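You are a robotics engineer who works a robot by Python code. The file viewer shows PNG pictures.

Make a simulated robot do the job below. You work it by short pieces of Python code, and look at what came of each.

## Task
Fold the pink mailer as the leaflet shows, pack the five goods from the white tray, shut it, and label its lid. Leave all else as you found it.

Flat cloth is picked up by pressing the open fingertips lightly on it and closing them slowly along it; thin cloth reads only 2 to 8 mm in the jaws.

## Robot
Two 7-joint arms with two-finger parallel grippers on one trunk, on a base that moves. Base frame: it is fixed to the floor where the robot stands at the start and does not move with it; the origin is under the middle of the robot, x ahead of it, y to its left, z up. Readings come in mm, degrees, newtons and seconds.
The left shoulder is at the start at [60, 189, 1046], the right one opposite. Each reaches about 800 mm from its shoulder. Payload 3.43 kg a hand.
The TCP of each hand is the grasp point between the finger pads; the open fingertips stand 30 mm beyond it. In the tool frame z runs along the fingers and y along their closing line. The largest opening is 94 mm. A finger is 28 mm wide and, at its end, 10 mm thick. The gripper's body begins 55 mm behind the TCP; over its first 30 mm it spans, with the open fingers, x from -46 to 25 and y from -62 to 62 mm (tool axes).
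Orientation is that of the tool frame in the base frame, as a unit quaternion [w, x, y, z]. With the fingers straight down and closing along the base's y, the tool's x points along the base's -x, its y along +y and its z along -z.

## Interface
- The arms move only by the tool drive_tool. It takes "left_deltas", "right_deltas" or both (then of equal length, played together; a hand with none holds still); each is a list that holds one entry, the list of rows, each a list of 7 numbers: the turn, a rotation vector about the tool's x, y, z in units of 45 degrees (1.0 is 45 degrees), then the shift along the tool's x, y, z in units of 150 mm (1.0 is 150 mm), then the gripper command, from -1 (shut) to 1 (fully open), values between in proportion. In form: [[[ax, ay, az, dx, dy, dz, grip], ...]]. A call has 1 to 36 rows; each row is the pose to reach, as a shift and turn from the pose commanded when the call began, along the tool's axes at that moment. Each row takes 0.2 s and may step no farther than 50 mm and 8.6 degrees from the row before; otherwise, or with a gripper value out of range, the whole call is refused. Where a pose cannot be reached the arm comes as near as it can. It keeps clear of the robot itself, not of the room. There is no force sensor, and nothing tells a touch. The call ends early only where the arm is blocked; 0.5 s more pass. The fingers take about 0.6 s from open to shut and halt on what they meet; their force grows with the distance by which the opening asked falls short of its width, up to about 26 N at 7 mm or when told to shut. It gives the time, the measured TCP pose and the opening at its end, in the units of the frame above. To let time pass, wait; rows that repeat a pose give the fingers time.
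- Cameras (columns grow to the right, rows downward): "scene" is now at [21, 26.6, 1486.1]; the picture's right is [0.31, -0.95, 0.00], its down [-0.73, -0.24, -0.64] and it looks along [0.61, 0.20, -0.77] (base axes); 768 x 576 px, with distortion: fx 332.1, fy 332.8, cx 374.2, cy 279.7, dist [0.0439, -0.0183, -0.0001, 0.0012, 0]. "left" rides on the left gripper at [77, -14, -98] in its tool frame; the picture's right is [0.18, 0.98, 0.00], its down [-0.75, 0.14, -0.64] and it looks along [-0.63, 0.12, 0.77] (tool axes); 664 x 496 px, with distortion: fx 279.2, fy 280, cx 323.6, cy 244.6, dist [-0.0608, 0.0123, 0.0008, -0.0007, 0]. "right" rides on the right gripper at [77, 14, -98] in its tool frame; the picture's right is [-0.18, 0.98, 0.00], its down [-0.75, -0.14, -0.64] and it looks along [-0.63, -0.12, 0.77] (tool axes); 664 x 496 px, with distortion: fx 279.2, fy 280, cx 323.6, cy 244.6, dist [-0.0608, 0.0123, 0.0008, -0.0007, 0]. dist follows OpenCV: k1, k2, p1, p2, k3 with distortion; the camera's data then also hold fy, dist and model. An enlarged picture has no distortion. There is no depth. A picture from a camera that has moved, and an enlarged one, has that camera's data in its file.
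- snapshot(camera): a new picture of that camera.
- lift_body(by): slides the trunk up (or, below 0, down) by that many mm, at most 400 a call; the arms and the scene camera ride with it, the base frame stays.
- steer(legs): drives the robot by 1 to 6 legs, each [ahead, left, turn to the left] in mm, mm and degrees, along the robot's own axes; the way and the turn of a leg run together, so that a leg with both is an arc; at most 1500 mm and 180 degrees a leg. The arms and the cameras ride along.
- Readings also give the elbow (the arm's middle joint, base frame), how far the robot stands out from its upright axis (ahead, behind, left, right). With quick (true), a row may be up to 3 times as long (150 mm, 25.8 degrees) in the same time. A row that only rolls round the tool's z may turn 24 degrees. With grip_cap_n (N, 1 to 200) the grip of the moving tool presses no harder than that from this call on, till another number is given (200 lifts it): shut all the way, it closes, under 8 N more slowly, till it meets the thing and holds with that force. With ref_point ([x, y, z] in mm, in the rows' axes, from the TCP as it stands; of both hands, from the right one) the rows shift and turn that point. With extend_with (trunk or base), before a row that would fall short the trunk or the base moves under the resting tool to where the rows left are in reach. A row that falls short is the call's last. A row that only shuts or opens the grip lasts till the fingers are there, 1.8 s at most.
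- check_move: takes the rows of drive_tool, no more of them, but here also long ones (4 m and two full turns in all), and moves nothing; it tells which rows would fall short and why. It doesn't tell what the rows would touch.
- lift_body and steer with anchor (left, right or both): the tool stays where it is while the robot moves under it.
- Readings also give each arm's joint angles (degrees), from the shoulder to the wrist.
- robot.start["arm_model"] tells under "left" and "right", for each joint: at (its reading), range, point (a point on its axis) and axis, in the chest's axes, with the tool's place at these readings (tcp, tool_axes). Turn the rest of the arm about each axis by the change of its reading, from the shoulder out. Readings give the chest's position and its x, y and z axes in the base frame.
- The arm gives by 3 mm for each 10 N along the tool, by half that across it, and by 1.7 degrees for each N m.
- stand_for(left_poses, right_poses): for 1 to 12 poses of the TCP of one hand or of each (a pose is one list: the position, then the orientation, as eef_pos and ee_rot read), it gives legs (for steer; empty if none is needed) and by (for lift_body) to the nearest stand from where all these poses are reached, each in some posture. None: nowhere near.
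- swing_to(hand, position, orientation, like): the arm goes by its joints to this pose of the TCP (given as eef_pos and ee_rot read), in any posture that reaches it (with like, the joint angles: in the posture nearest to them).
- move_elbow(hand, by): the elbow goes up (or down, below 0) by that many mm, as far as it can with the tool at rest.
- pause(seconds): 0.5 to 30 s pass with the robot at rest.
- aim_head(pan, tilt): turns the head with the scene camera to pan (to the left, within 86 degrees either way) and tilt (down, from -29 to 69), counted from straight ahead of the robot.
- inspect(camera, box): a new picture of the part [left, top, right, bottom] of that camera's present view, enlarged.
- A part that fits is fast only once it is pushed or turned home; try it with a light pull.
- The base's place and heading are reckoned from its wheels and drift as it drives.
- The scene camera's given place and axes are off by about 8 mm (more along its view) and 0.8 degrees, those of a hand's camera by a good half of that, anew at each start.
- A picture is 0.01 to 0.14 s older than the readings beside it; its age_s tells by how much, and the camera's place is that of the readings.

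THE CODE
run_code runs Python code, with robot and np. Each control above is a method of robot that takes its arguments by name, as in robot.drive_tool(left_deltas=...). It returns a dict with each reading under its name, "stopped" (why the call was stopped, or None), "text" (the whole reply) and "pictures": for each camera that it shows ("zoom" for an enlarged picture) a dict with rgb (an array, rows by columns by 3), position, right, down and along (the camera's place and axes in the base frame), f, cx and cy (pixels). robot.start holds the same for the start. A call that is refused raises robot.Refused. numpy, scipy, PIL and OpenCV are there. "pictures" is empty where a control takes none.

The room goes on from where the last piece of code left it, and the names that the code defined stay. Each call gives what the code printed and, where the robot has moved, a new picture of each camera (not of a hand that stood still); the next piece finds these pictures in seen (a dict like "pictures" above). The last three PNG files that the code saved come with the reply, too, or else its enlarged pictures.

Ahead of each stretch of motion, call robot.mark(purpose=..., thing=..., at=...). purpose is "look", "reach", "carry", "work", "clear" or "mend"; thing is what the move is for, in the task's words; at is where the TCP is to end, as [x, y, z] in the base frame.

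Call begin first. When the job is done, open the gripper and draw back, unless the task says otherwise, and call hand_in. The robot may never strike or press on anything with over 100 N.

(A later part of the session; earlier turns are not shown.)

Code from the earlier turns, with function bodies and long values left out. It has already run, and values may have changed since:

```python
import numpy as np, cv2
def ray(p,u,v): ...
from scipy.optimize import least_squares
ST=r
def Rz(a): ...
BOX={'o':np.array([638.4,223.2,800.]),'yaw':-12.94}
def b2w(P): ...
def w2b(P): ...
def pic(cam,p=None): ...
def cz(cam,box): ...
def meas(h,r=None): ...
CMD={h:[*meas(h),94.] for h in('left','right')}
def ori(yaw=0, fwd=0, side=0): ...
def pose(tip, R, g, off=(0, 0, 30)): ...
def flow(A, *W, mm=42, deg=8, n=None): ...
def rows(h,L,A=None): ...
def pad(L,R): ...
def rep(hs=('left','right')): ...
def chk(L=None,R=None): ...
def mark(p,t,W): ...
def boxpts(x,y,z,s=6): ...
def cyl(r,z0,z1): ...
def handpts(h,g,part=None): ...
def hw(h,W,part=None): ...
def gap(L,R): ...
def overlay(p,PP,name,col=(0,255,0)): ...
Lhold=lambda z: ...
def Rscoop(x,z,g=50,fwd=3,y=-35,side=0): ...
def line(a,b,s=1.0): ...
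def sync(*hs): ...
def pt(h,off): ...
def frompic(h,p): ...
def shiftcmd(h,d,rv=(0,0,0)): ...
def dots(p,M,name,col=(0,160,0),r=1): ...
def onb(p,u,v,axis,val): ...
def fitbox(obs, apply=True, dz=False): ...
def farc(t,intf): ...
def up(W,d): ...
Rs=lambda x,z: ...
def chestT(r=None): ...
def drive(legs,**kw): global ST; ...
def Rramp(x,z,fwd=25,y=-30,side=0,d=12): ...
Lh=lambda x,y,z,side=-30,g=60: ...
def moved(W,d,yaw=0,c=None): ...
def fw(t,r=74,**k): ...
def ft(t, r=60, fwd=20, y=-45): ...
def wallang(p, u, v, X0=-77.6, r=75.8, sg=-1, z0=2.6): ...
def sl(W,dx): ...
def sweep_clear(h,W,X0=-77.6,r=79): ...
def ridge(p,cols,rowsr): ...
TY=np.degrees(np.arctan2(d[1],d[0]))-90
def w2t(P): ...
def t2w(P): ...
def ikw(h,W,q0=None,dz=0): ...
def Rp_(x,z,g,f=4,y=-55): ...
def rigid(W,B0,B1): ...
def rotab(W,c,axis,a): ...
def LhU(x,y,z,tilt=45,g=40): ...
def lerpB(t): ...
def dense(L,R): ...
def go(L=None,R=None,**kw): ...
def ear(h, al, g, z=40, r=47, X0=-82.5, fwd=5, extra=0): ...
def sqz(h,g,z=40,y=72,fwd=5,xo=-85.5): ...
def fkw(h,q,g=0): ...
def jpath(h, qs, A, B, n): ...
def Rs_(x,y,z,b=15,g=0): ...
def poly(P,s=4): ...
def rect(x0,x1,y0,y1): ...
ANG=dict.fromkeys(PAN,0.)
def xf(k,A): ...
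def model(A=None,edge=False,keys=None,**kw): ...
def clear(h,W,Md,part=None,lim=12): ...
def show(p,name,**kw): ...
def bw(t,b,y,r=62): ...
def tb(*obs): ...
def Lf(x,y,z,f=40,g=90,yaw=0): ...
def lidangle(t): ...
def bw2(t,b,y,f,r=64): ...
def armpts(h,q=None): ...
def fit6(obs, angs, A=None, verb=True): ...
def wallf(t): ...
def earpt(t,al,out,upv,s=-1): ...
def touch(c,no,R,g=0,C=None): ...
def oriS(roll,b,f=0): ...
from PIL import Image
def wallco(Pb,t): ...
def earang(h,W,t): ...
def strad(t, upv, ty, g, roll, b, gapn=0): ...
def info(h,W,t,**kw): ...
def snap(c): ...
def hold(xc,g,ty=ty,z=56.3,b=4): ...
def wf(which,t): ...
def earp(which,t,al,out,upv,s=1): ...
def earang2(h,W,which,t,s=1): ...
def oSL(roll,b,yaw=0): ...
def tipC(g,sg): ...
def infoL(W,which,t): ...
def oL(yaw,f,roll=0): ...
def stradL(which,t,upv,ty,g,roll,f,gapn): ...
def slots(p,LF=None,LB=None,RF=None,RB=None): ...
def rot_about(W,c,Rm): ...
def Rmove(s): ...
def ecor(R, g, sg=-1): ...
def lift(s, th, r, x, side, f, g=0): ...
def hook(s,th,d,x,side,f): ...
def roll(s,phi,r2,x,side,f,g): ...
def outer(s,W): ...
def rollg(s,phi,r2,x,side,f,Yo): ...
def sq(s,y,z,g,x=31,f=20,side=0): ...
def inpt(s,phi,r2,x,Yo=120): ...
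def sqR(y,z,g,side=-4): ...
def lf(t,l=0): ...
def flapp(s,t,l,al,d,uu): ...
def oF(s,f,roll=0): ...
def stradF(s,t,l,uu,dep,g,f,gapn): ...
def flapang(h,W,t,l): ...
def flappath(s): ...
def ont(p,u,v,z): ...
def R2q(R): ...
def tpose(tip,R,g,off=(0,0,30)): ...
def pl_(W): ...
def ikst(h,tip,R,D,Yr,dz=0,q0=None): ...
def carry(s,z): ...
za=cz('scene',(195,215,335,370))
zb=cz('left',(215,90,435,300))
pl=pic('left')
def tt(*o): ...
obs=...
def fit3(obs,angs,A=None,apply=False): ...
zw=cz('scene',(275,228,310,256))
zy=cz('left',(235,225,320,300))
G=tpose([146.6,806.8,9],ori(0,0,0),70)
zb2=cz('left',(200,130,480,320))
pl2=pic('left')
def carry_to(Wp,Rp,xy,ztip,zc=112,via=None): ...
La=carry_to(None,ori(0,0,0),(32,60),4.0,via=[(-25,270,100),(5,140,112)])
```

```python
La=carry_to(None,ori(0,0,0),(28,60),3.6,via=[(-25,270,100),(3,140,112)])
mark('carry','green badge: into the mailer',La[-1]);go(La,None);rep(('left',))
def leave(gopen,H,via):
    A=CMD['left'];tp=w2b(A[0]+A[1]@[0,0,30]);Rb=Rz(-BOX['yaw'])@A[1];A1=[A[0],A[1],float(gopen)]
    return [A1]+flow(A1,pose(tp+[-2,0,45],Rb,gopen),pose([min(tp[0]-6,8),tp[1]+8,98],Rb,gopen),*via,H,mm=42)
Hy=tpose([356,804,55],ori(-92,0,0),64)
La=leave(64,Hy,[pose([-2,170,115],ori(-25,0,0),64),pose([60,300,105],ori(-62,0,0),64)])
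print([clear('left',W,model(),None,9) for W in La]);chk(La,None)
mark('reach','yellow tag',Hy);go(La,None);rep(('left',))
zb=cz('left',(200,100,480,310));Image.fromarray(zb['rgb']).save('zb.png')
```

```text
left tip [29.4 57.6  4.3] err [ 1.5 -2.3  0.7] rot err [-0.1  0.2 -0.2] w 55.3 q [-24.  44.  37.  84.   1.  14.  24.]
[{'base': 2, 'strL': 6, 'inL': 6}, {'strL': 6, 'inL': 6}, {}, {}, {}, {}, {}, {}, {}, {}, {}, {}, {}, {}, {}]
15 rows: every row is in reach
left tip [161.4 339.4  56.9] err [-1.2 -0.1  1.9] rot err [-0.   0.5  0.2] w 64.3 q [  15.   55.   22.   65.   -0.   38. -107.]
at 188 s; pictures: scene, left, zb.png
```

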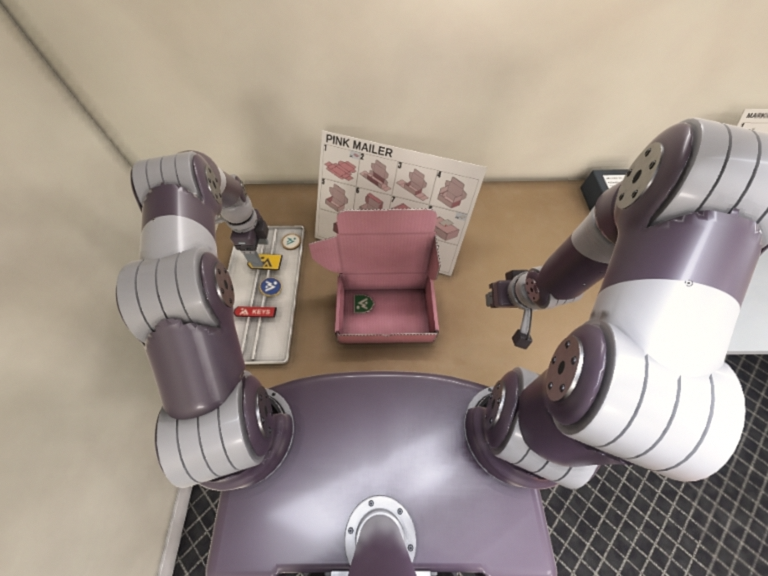

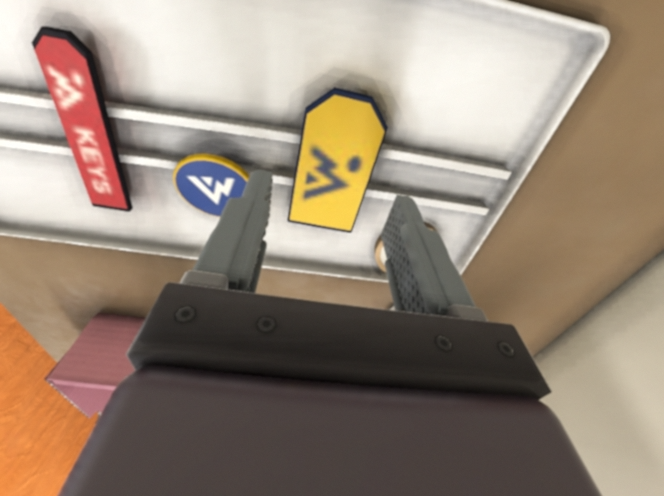

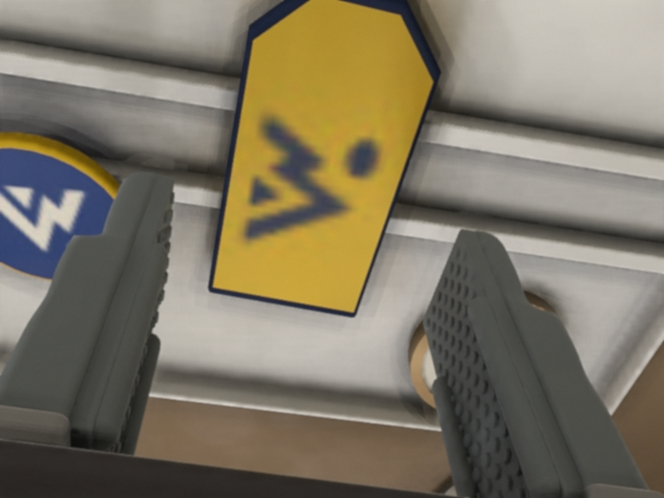

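```python
pl=pic('left')
print('dot',tt((za,373,161),(zb,363,158)),'corner',tt((za,444,150),(zb,355,316)),tt((za,434,201),(zb,209,290)))
print([ont(zb,*uv,17)[:2].tolist() for uv in[(209,290),(248,40),(355,316),(441,78)]])
print('keys',[ont(pl,*uv,16)[:2].tolist() for uv in[(93,206),(127,208),(34,47),(86,52)]],'blue',ont(pl,212,185,12.5))
print('rail end',tt((pl,509,175),(za,387,55)),tt((pl,487,211),(za,423,55)))
```

```text
dot (array([367.7, 814.6,  18.1]), [0.1, 0.1]) corner (array([377.4, 760.6,  18.3]), [0.1, 0.1]) (array([329.6, 762.4,  18.6]), [1.1, 1.1])
[[328.6, 762.0], [332.5, 839.6], [377.8, 759.6], [382.7, 838.6]]
keys [[181.0, 751.3], [207.4, 753.5], [184.3, 852.8], [212.1, 854.2]] blue [272.7 781.   12.5]
rail end (array([476.9, 822.9,  10.8]), [0.2, 0.2]) (array([476.3, 792.9,  11.3]), [0.2, 0.2])
at 188 s; pictures: none, as the robot has not moved
```

```python
def errt(h):
    return (meas(h)[0]-CMD[h][0])
def grasp(G,thing,gc,z1=30):
    e=errt('left');G=[G[0]-e,G[1],G[2]]
    La=flow(CMD['left'],[G[0]+np.array([0,0,z1-12]),G[1],G[2]],G,mm=24)+[[G[0],G[1],float(gc)]]
    mark('reach',thing,G);go(La,None);rep(('left',));print('tip',w2t(meas('left')[0]+meas('left')[1]@[0,0,30]).round(1))
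grasp(tpose([355.6,805,12],ori(-93.2,0,0),64),'yellow tag',36)
zb2=cz('left',(200,110,480,320));Image.fromarray(zb2['rgb']).save('zb2.png')
```

```text
left tip [162.8 339.8  13.1] err [-0.8 -0.8  3. ] rot err [0.  0.  0.2] w 49.4 q [  15.   62.   22.   61.    0.   36. -109.]
tip [356.  804.3  13.1]
at 190 s; pictures: scene, left, zb2.png
```

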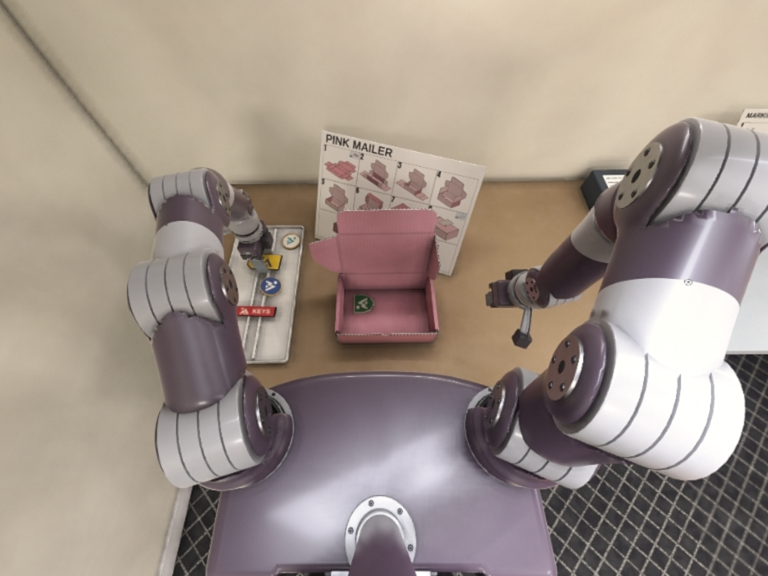

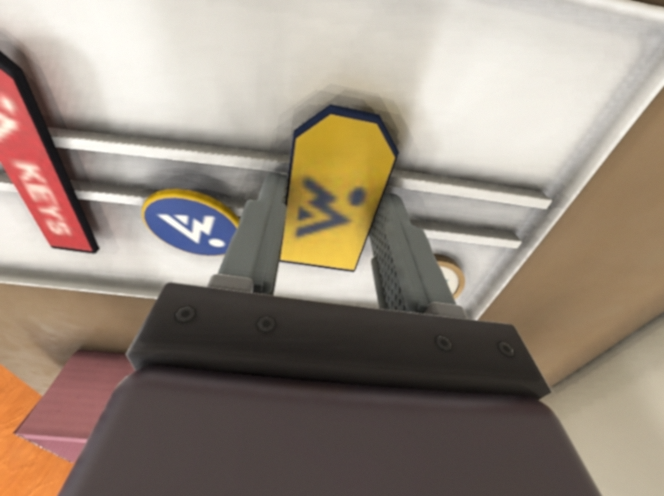

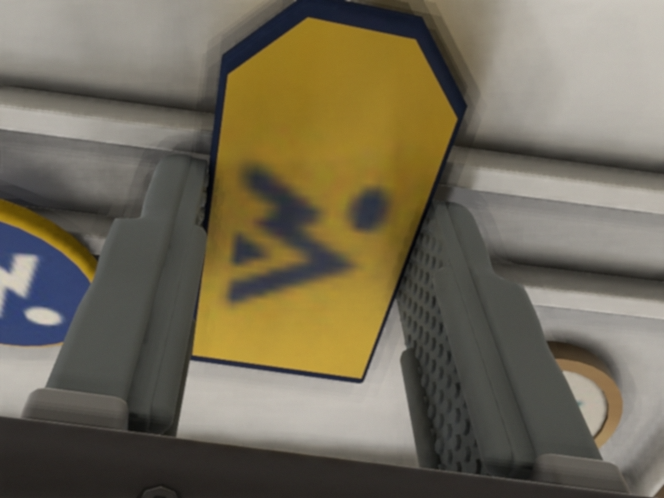

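```python
def carry_to(Rp,xy,ztip,via,zc=96):
    A=CMD['left'];g=A[2];tp=w2b(A[0]+A[1]@[0,0,30]);Rb=Rz(-BOX['yaw'])@A[1]
    V=[pose(tp+[-1,-1,28],Rb,g)]+[pose(v,Rp,g) for v in via]
    V+=[pose([xy[0],xy[1]+5,62],Rp,g),pose([xy[0],xy[1],30],Rp,g),pose([xy[0],xy[1],ztip+4],Rp,g)]
    return flow(A,*V,mm=42)+[pose([xy[0],xy[1],ztip],Rp,g)]
La=carry_to(ori(-90,0,0),(-32,-45),4.6,[(60,290,92),(-12,175,106),(-26,30,100)])
print([clear('left',[W[0],W[1],50],model(),None,9) for W in La],gap(La[-3:],None));chk(La,None)
mark('carry','yellow tag: into the mailer',La[-1]);go(La,None);rep(('left',))
print(onb(*( [snap('left')]),332,200,2,8).round(0))
def leave(gopen,H,via):
    A=CMD['left'];tp=w2b(A[0]+A[1]@[0,0,30]);Rb=Rz(-BOX['yaw'])@A[1];A1=[A[0],A[1],float(gopen)]
    return [A1]+flow(A1,pose(tp+[0,2,35],Rb,gopen),*via,H,mm=42)
Hk=tpose([197,806,52],ori(-91,0,0),46)
La=leave(56,Hk,[pose([-26,10,88],ori(-90,0,0),54),pose([-15,120,104],ori(-90,0,0),50),pose([-5,250,95],ori(-91,0,0),46)])
print([clear('left',W,model(),None,9) for W in La]);chk(La,None)
mark('reach','red KEYS tag',Hk);go(La,None);rep(('left',))
zb=cz('left',(200,70,480,280));Image.fromarray(zb['rgb']).save('zb.png')
```

```text
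[{}, {}, {}, {}, {}, {}, {}, {}, {}, {}, {}, {}, {}, {}, {'base': 7, 'front': 8}, {'base': 3, 'front': 8}] [102. 100. 100.]
16 rows: every row is in reach
left tip [-30.8 -47.6   4.6] err [ 1.3 -2.6  0. ] rot err [-0.1  0.2 -0.1] w 49.4 q [-43.  45.  37.  82.   1.  16. -48.]
[-31. -42.   8.]
[{'base': 3, 'front': 5}, {'front': 8}, {}, {}, {}, {}, {}, {}, {}, {}, {}, {}]
12 rows: every row is in reach
left tip [  5.  342.6  52.7] err [ 1.4 -0.   0.7] rot err [-0.4  0.4  0.1] w 46.4 q [  23.   31.   40.   95.    1.   14. -114.]
at 196 s; pictures: scene, left, zb.png
```

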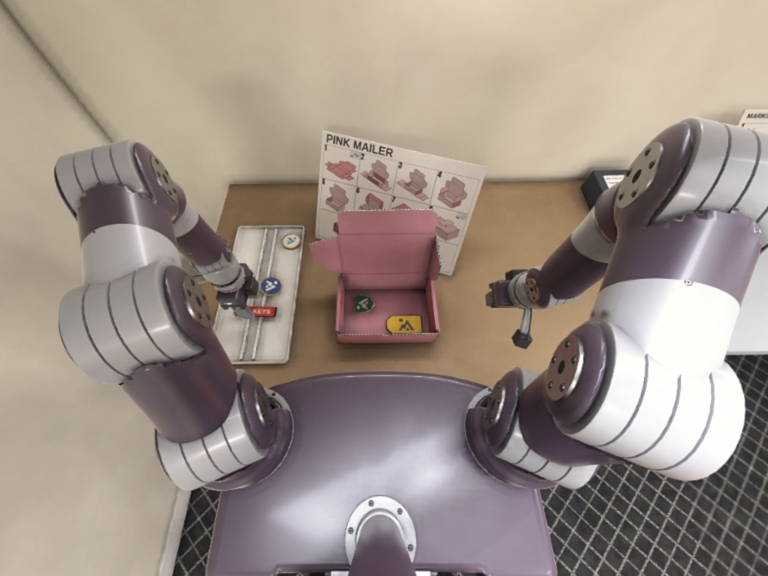

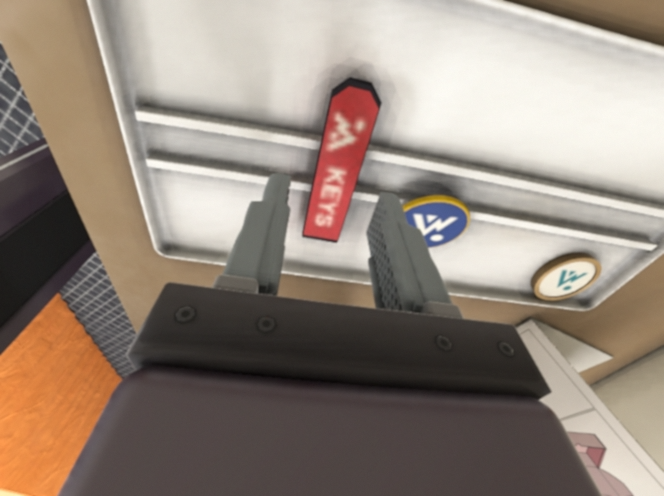

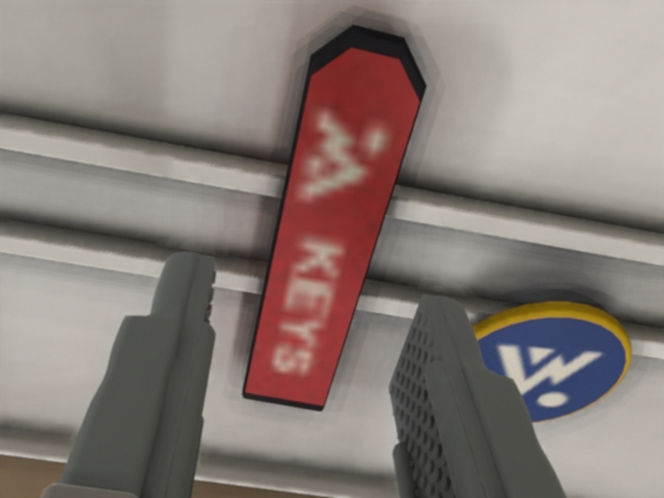

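```python
pl=pic('left')
print('corner',tt((za,421,345),(zb,323,410)),tt((za,417,378),(zb,243,397)))
c=np.array([ont(zb,*uv,18)[:2] for uv in[(243,397),(308,75),(323,410),(424,100)]]);print(c)
d=(c[1]-c[0]+c[3]-c[2]);ang=np.degrees(np.arctan2(d[0],d[1]));xc=c.mean(0)[0]+(807-c.mean(0)[1])*d[0]/d[1];print(ang,xc)
print('wood',ont(pl,568,278,11),'blue',ont(zb,548,364,12.5))
grasp(tpose([xc,807,11.8],ori(-90-ang,0,0),46),'red KEYS tag',14)
```

```text
corner (array([211.7, 754.1,  20.1]), [1.6, 1.6]) (array([185.7, 753.5,  19.2]), [0.8, 0.8])
[[186.5 752.1]
 [189.3 850.6]
 [213.7 751.6]
 [217.6 850.3]]
1.9459133582963957 201.97375760649086
wood [433.2 744.5  11. ] blue [282.7 780.   12.5]
left tip [  8.3 343.4  13.2] err [ 0.9 -0.4  2.1] rot err [-0.   0.2  0.1] w 27.3 q [  22.   38.   42.   90.    0.   10. -115.]
tip [201.4 806.7  13.2]
at 198 s; pictures: scene, left
```

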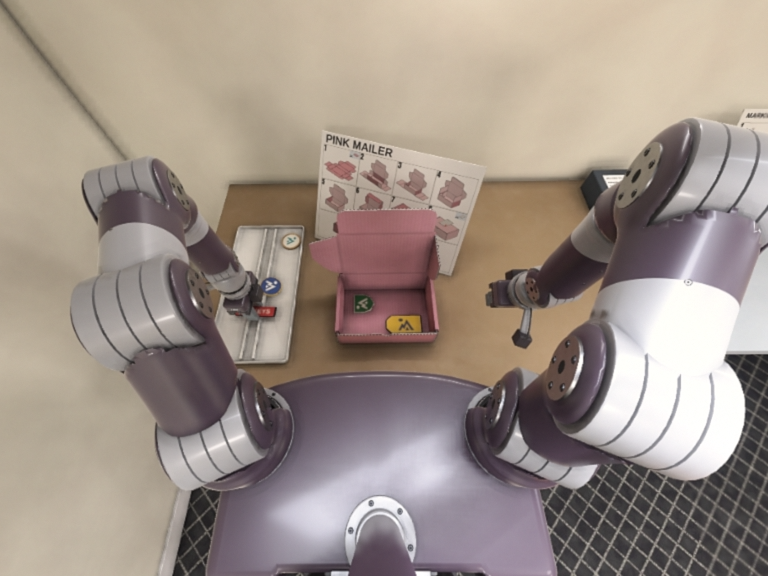

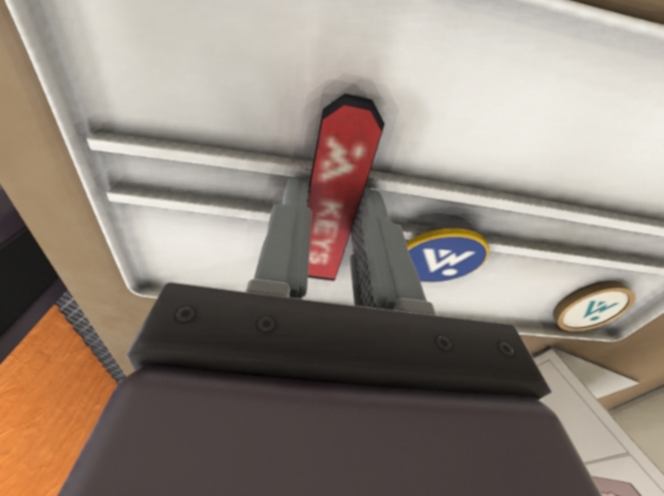

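```python
Rp=ori(-90,8,0)
La=carry_to(Rp,(26,-40),6.3,[(2,270,92),(6,150,106),(20,25,100)])
print([clear('left',[W[0],W[1],28],model(),None,9) for W in La],gap(La[-3:],None));chk(La,None)
mark('carry','red KEYS tag: into the mailer',La[-1]);go(La,None);rep(('left',))
Hb=tpose([279,774,48],ori(-90,0,0),76)
La=leave(36,Hb,[pose([18,10,88],ori(-90,6,0),44),pose([6,120,104],ori(-90,2,0),60),pose([22,250,95],ori(-90,0,0),74)])
print([clear('left',W,model(),None,9) for W in La]);chk(La,None)
mark('reach','blue badge',Hb);go(La,None);rep(('left',))
zb=cz('left',(220,90,460,270));Image.fromarray(zb['rgb']).save('zb.png')
```

```text
[{}, {}, {}, {}, {}, {}, {}, {}, {}, {}, {}, {'base': 6}, {'base': 2}] [112. 109. 109.]
13 rows: every row is in reach
left tip [ 25.5 -39.   10.4] err [-1.8  1.5  3.9] rot err [-1.  -2.5  0.3] w 27.3 q [ -40.   54.   22.   91.  124.   -7. -174.]
[{'base': 1}, {}, {}, {}, {}, {}, {}, {}, {}, {}, {}, {}]
12 rows: every row is in reach
left tip [ 81.4 309.5  48.9] err [-5.5 -0.1  0.9] rot err [-1.  -2.6  0.3] w 75.6 q [  15.   66.   -8.  109.    9.   11. -113.]
at 206 s; pictures: scene, left, zb.png
```

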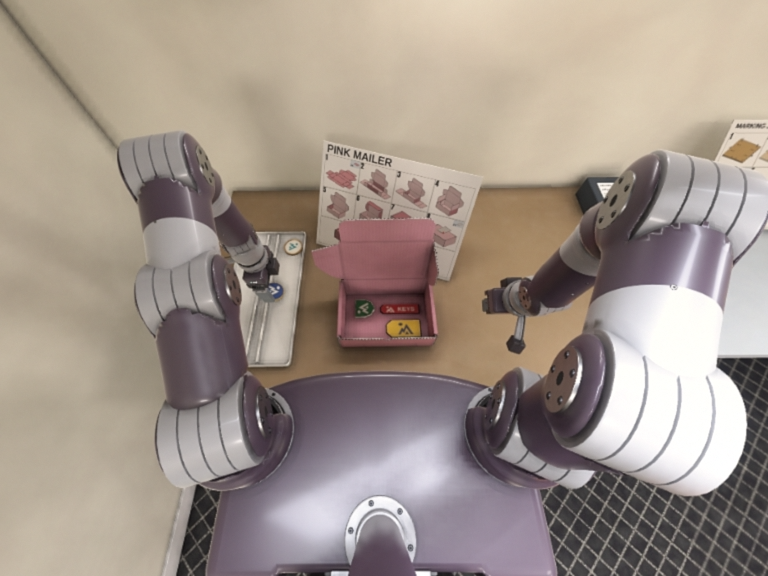

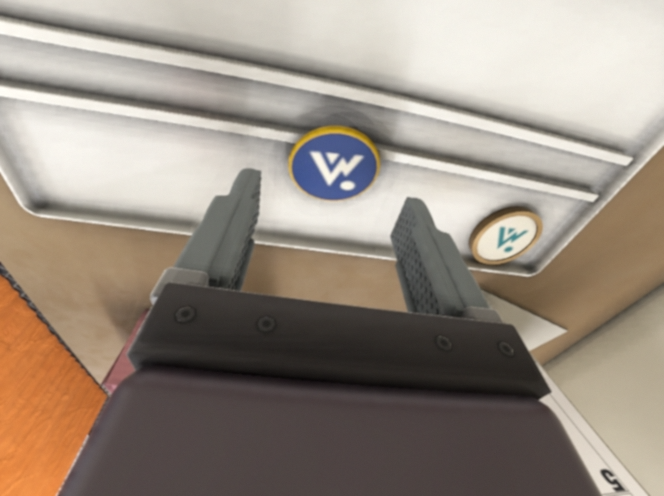

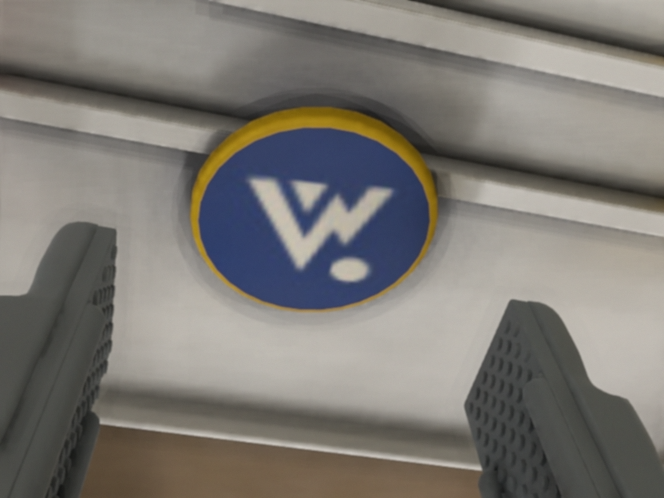

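```python
print(ST['chest position'],ST['trunk travel left (down, up)']);rep(('right',));sync();pl=pic('left')
print('dot',tt((za,421,255),(zb,350,270)))
c=np.array([ont(zb,*uv,z)[:2] for uv,z in[((193,215),13.5),((437,212),13.5),((312,312),9),((315,122),19)]]);print(c)
w=np.array([ont(pl,*uv,11.5)[:2] for uv in[(472,248),(543,222),(495,266),(518,211)]]);print(w,w.mean(0))
```

```text
[369.6, 790.9, 1220.6] [-792.0, 198.0]
right tip [ -27.4 -249.4  137.6] err [ 0.8 -0.7 -0.5] rot err [-0.1 -0.  -0. ] w 33.4 q [ 23.  -2.  64. 111. -34. -14.  12.]
dot (array([288.8, 767.8,  10.7]), [0.6, 0.6])
[[248.8 776.5]
 [305.1 787.5]
 [282.9 752.7]
 [271.4 804.3]]
[[407.1 730.4]
 [451.2 766. ]
 [441.  714.1]
 [423.  771.5]] [430.57 745.5 ]
at 206 s; pictures: none, as the robot has not moved
```

```python
grasp(tpose([277,773,6.0],ori(-90,0,0),74),'blue badge',44)
zb2=cz('left',(220,110,460,290));Image.fromarray(zb2['rgb']).save('zb2.png')
```

```text
left tip [ 84.  309.3   5.9] err [ 0.6  0.1 -0.1] rot err [-0.   0.3 -0.2] w 56.9 q [  14.   74.   -7.  101.   -0.   13. -104.]
tip [277.4 773.1   5.9]
at 208 s; pictures: scene, left, zb2.png
```

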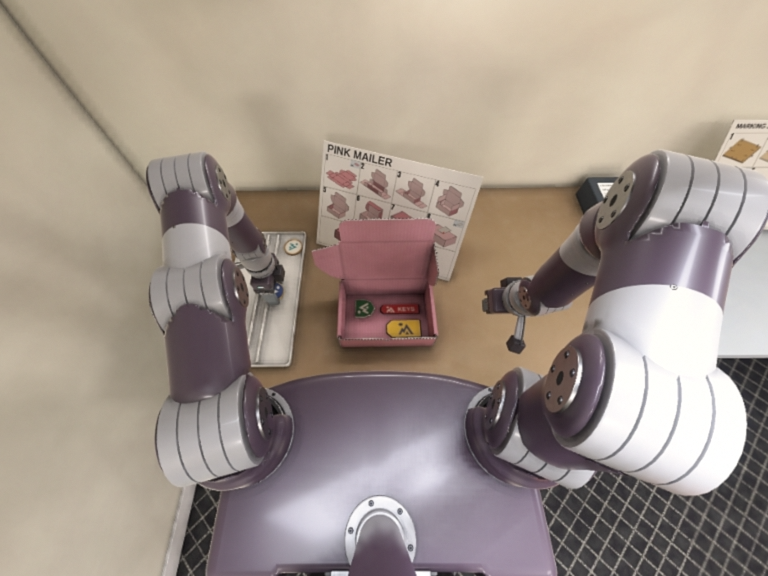

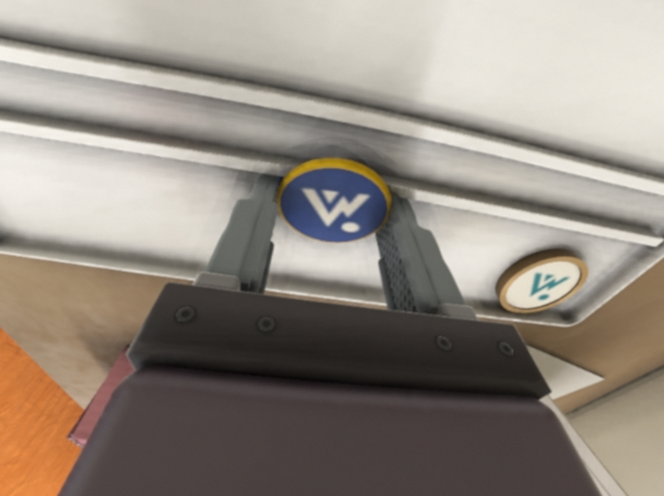

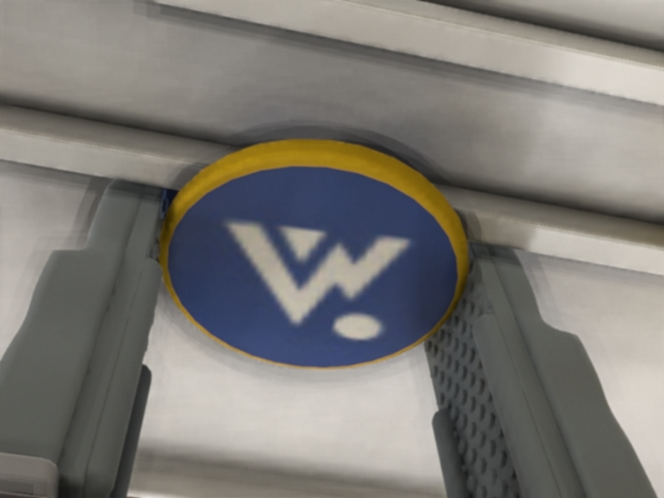

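```python
La=carry_to(ori(-90,0,0),(-28,-48),14.0,[(30,255,92),(-10,150,106),(-24,25,100)])
print([clear('left',[W[0],W[1],57],model(),None,9) for W in La],gap(La[-3:],None));chk(La,None)
mark('carry','blue badge: into the mailer',La[-1]);go(La,None);rep(('left',))
Hw=tpose([430,745,48],ori(-90,0,0),72)
La=leave(63,Hw,[pose([-24,10,92],ori(-90,0,0),63),pose([-10,150,106],ori(-90,0,0),66),pose([30,262,100],ori(-90,0,0),70),pose([150,292,80],ori(-90,0,0),72)])
print([clear('left',W,model(),None,20) for W in La]);r=robot.check_move(left_deltas=[rows('left',La)]);print(r['text'])
assert 'every row' in r['text']
mark('reach','wooden badge',Hw);go(La,None);rep(('left',))
zb=cz('left',(220,90,460,270));Image.fromarray(zb['rgb']).save('zb.png')
```

```text
[{}, {}, {}, {}, {}, {}, {}, {}, {}, {}, {}, {}, {}] [99. 98. 98.]
13 rows: every row is in reach
left tip [-26.  -48.2  13. ] err [ 2.2 -0.2 -1. ] rot err [ 0.1  0.3 -0.1] w 56.9 q [-42.  68.  -0. 103.   1.   9. -48.]
[{'base': 13, 'front': 6}, {'front': 11}, {'front': 17}, {}, {}, {}, {}, {}, {}, {}, {}, {}, {}, {}, {}]
every row is in reach
left tip [237.5 281.3  47.2] err [ 1.5  1.3 -0.8] rot err [ 0.1  0.5 -0.3] w 71.3 q [  7.  87. -10.  53.  -0.  50. -98.]
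at 215 s; pictures: scene, left, zb.png
```

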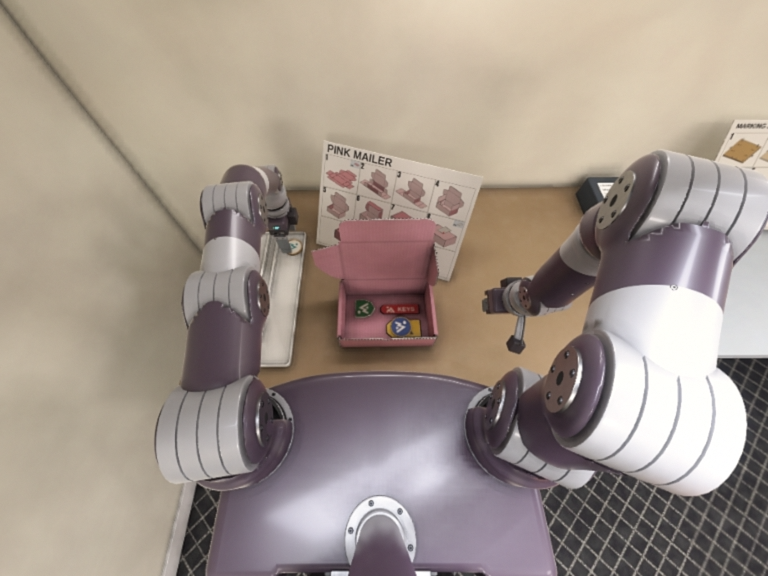

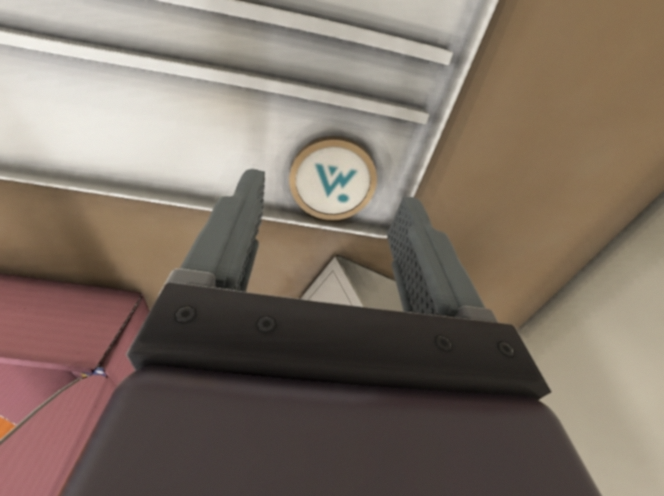

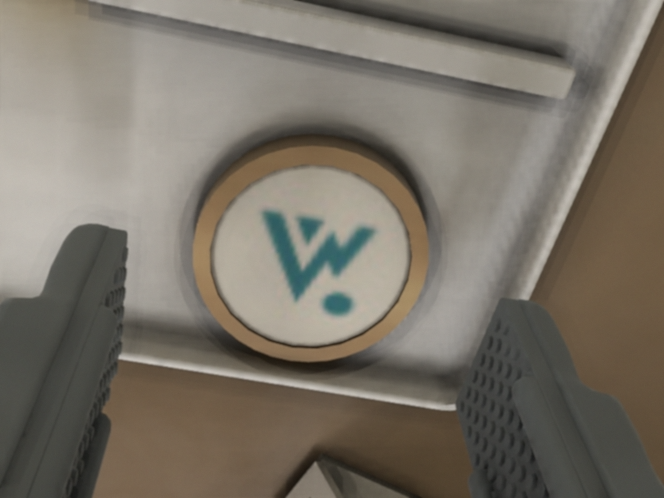

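```python
for a,b in[((420,242),(338,304)),((418,287),(298,301)),((315,292),(311,226)),((297,338),(264,210)),((316,227),(375,230))]: print(tt((zw,*a),(zb,*b)))
for z in(12,16): print(z,[ont(zb,*uv,z)[:2].tolist() for uv in[(193,255),(429,250),(310,362),(315,145)]])
print('rim',ont(zb,440,406,14),ont(zb,560,250,14),ont(zb,130,357,14))
```

```text
(array([441.8, 731.9,   9.6]), [0.1, 0.1])
(array([431.5, 730.9,   9.5]), [0.4, 0.4])
(array([430.7, 750.9,   8.9]), [0.2, 0.2])
(array([419.3, 752.9,   9.6]), [0.1, 0.1])
(array([446. , 752.7,   8.9]), [0.1, 0.1])
12 [[404.4, 739.5], [459.3, 751.6], [438.3, 714.6], [427.6, 770.5]]
16 [[404.6, 741.6], [458.2, 753.3], [437.6, 717.3], [427.2, 771.8]]
rim [475.8 708.6  14. ] [488.7 758.3  14. ] [391.5 708.4  14. ]
at 215 s; pictures: none, as the robot has not moved
```

```python
G=tpose([432,743,4.8],ori(-90,0,0),68);chk([G],None)
grasp(G,'wooden badge',43)
w=ST['left_gripper_width'];assert 50<w<60
La=carry_to(ori(-90,0,0),(-31,58),5.2,[(150,292,80),(28,258,100),(-22,150,106)])
print([clear('left',[W[0],W[1],56],model(),None,12) for W in La]);chk(La,None)
zc=cz('scene',(325,270,450,355));Image.fromarray(zc['rgb']).save('zc.png')
```

```text
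1 rows: every row is in reach
left tip [237.3 277.8   3.9] err [ 0.4  1.1 -1.7] rot err [ 0.2  0.  -0.4] w 56.0 q [  7.  95. -10.  46.  -0.  50. -97.]
tip [431.  742.9   3.9]
[{}, {}, {}, {}, {}, {}, {}, {}, {}, {}, {}, {'front': 10}, {'base': 8, 'front': 6}, {'base': 4, 'front': 6}]
14 rows: every row is in reach
at 217 s; pictures: scene, left, zc.png
```

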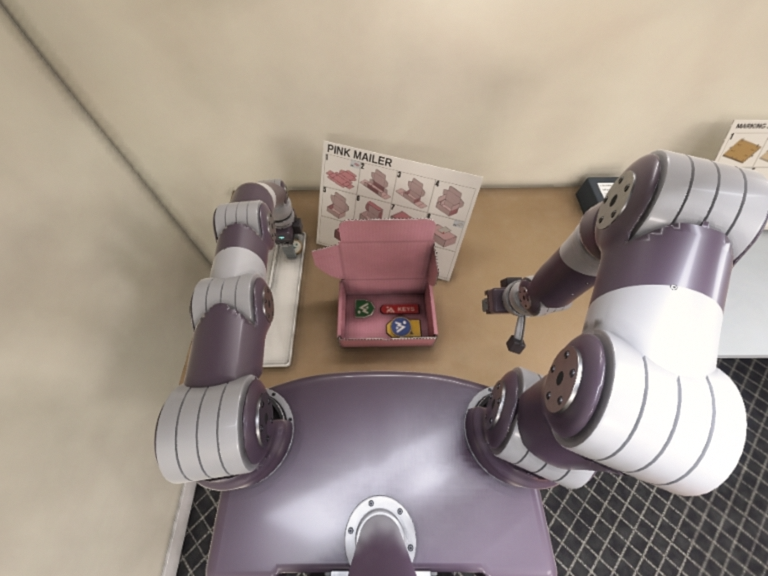

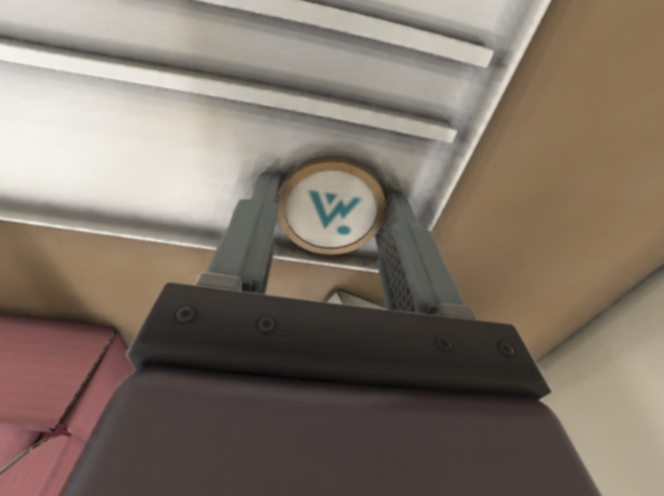

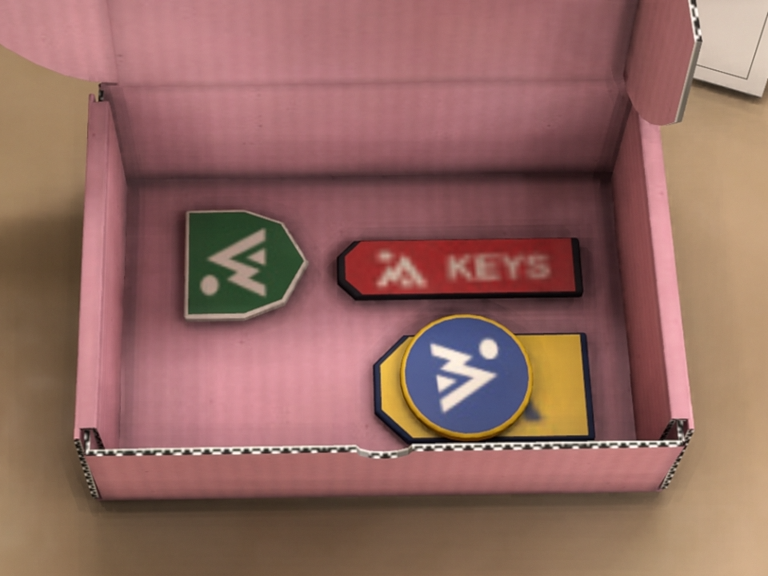

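```python
A=CMD['left'];g=A[2];tp=w2b(A[0]+A[1]@[0,0,30])
V=[pose(tp+[-3,0,28],ori(-90,0,0),g),pose([150,292,80],ori(-80,0,0),g),pose([28,258,100],ori(-52,0,0),g),pose([-24,150,108],ori(-22,0,0),g),pose([-34,60,92],ori(-3,0,0),g),pose([-34,54,40],ori(0,0,0),g),pose([-34,54,9],ori(0,0,0),g)]
La=flow(A,*V,mm=42)+[pose([-34,54,5.0],ori(0,0,0),g)]
print([clear('left',[W[0],W[1],56],model(),None,10) for W in La]);r=robot.check_move(left_deltas=[rows('left',La)]);print(r['text']);assert 'every row' in r['text']
mark('carry','wooden badge: into the mailer',La[-1]);go(La,None);rep()
print(ST['chest position'])
```

```text
[{}, {}, {}, {}, {}, {}, {}, {}, {}, {}, {}, {}, {}, {}, {'base': 8}, {'base': 4}]
every row is in reach
left tip [-33.2  56.    5.7] err [0.9 2.  0.7] rot err [-0.   0.2 -0.2] w 55.9 q [-30.  61.  11. 112.  -2.  -4.  32.]
right tip [ -27.1 -249.4  138.1] err [0.3 0.1 0.5] rot err [-0.   0.1 -0. ] w 33.4 q [ 23.  -2.  64. 111. -34. -14.  12.]
[371.0, 788.8, 1221.6]
at 221 s; pictures: scene, left
```

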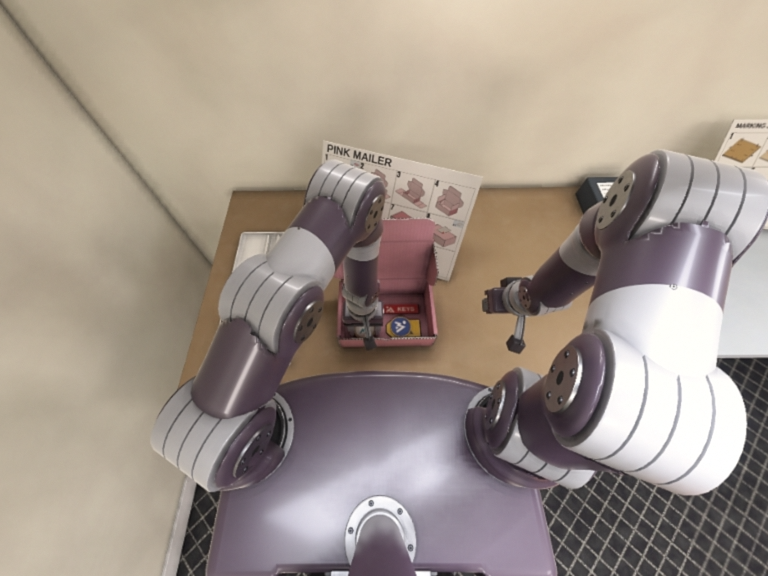

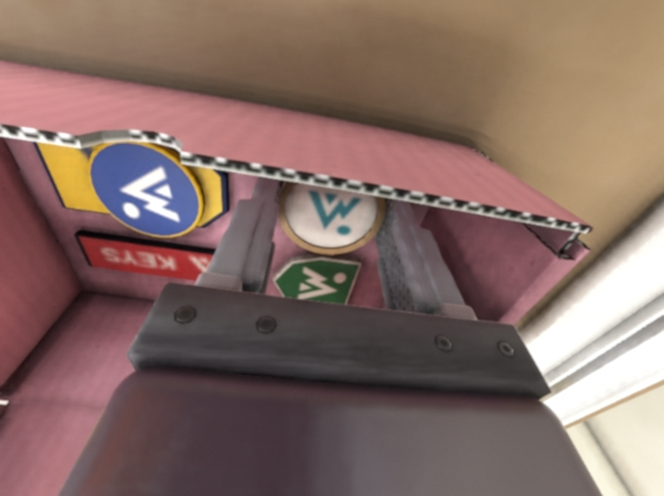

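```python
sync('right')
A=CMD['left'];A1=[A[0],A[1],63.0]
V=[pose([-33,56,50],Rz(-3)@ori(0,3,0),63),pose([-26,72,100],Rz(-15)@ori(0,14,0),50),pose([10,175,125],Rz(-38)@ori(0,33,0),25),pose([70,216,140],Rz(-65)@ori(0,48,0),8),pose([122,204,144],Rz(-85)@ori(0,62,0),0)]
B0=pose([107,178,136],oF(1,65),0)
La=[A1]+flow(A1,*V,B0,mm=38)
Rg=sq(-1,116.3,28,30,x=-22,f=22)
Ra=[CMD['right']]*3+flow(CMD['right'],sq(-1,150,120,34,x=-24,f=21),sq(-1,117,92,32,x=-23,f=22),sq(-1,116.3,55,30,x=-22,f=22),Rg,mm=32)+[[Rg[0],Rg[1],0.0]]
q=np.array(ST['left_joint angles'])
for W in La:
    q,e=ikw('left',W,q);print(clear('left',W,model(),None,12),w2b(W[0]+W[1]@[0,0,30]).round(0),q.round(0))
print(len(La),len(Ra),[clear('right',W,model(),None,8) for W in Ra],ikw('right',Rg,ST['right_joint angles'])[0].round(0));print(gap(La,Ra));chk(La,Ra)
zc=cz('scene',(300,200,470,355));Image.fromarray(zc['rgb']).save('zc.png')
```

```text
{'base': 4, 'outL': 11, 'strL': 10, 'inL': 10} [-34.  54.   5.] [-30.  61.  11. 111.  -1.  -4.  31.]
{'strL': 10, 'inL': 10} [-33.  55.  43.] [-30.  56.   8. 120.  11.  -6.  17.]
{} [-31.  60.  73.] [-30.  50.   8. 126.  13. -11.  10.]
{} [-27.  69.  96.] [-29.  45.   9. 132.  10. -19.   6.]
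{} [-23.  85. 106.] [-25.  43.  12. 136.   2. -28.   4.]
{} [-15. 115. 114.] [-14.  42.  14. 139.  -8. -37.  -3.]
{} [ -4. 148. 119.] [ -1.  42.  16. 140. -21. -43. -11.]
{} [  8. 173. 124.] [ 10.  43.  15. 138. -34. -45. -17.]
{} [ 22. 187. 129.] [ 18.  45.  12. 135. -50. -43. -15.]
{} [ 37. 201. 134.] [ 24.  48.   8. 130. -68. -42.  -8.]
{} [ 53. 211. 137.] [ 27.  52.   4. 124. -84. -44.  -0.]
{} [ 69. 216. 140.] [ 28.  57.   1. 117. -97. -48.   6.]
{} [ 88. 216. 142.] [  28.   62.   -2.  108. -107.  -55.   14.]
{} [110. 214. 143.] [  28.   69.   -5.   98. -115.  -63.   20.]
{} [122. 206. 144.] [  26.   75.   -7.   89. -119.  -71.   24.]
{'flapL': 7} [107. 178. 136.] [  24.   78.   -7.   86. -121.  -75.   21.]
16 11 [{}, {}, {}, {}, {}, {}, {}, {}, {}, {}, {'efR': 2, 'outR': 0, 'strR': 0, 'inR': 0}] [-14.  23.  72.  94.  10. -32.   4.]
[199. 194. 191. 165. 155. 164. 177. 195. 225. 245. 262. 275. 285. 294. 294. 263.]
16 rows: every row is in reach
at 221 s; pictures: scene, zc.png
```

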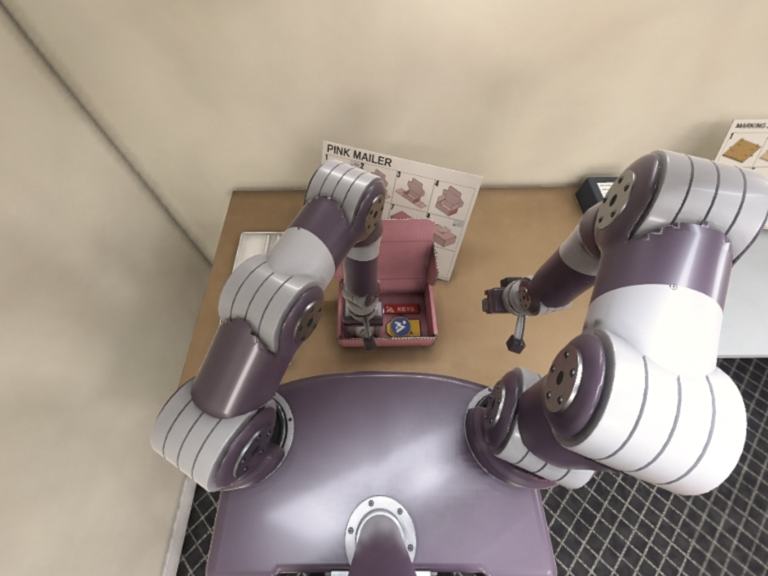

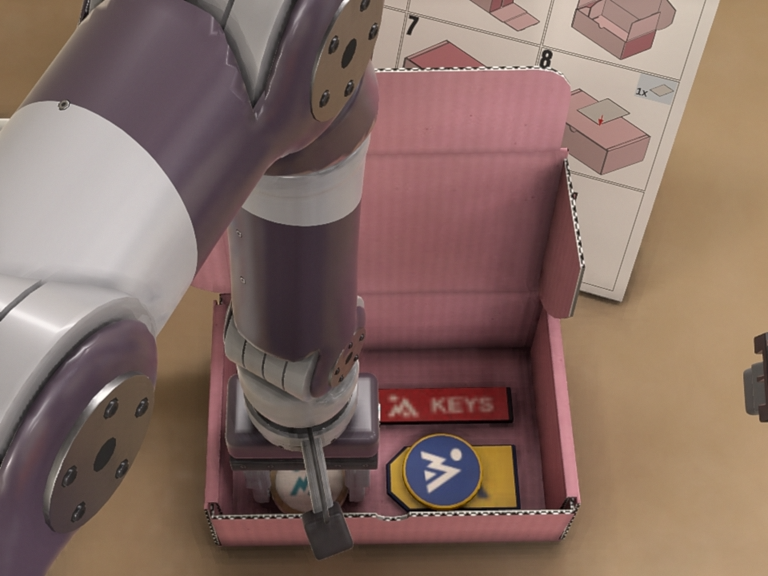

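```python
obs=[(zc,212,517,'front',(-153.4,118.2,1.3)),(zc,575,513,'front',(-153.4,-118.2,1.3)),(zc,396,518,'front',(-147.5,0,1.3)),(zc,563,542,'base',(-78.5,-119,0.5)),(zc,222,545,'base',(-78.5,119,0.5)),(zc,566,150,'lid',(302,-111,1.3)),(zc,583,265,'flapR',(271.5,-177.5,1.3)),(zc,222,295,'back',(153.4,118,1.3))]
x=fit3(obs,['back','front','lid','flapR']);assert np.abs(x[:3]).max()<3
mark('reach','pink mailer: left dust flap and right wall',La[-1]);go(La,Ra,grip_cap_n=200);rep()
zc=cz('scene',(290,200,470,360));Image.fromarray(zc['rgb']).save('zc.png')
```

```text
dx dy yaw [ 1.2 -2.1  0.2] {'back': 86.6, 'front': 84.8, 'lid': -2.5, 'flapR': 86.5} res [0.8 1.  1.3 2.3 1.1 2.6 0.1 0.4]
left tip [106.  181.3 134.3] err [-0.8  3.3 -1.7] rot err [ 0.1  0.4 -0.2] w 0.3 q [  24.   77.   -4.   85. -121.  -75.   22.]
right tip [ -21.3 -113.    32.9] err [0.6 3.4 4.9] rot err [-0.1 -0.  -0.2] w 13.2 q [-14.  17.  78.  91.  11. -28.   3.]
at 225 s; pictures: scene, right, left, zc.png
```

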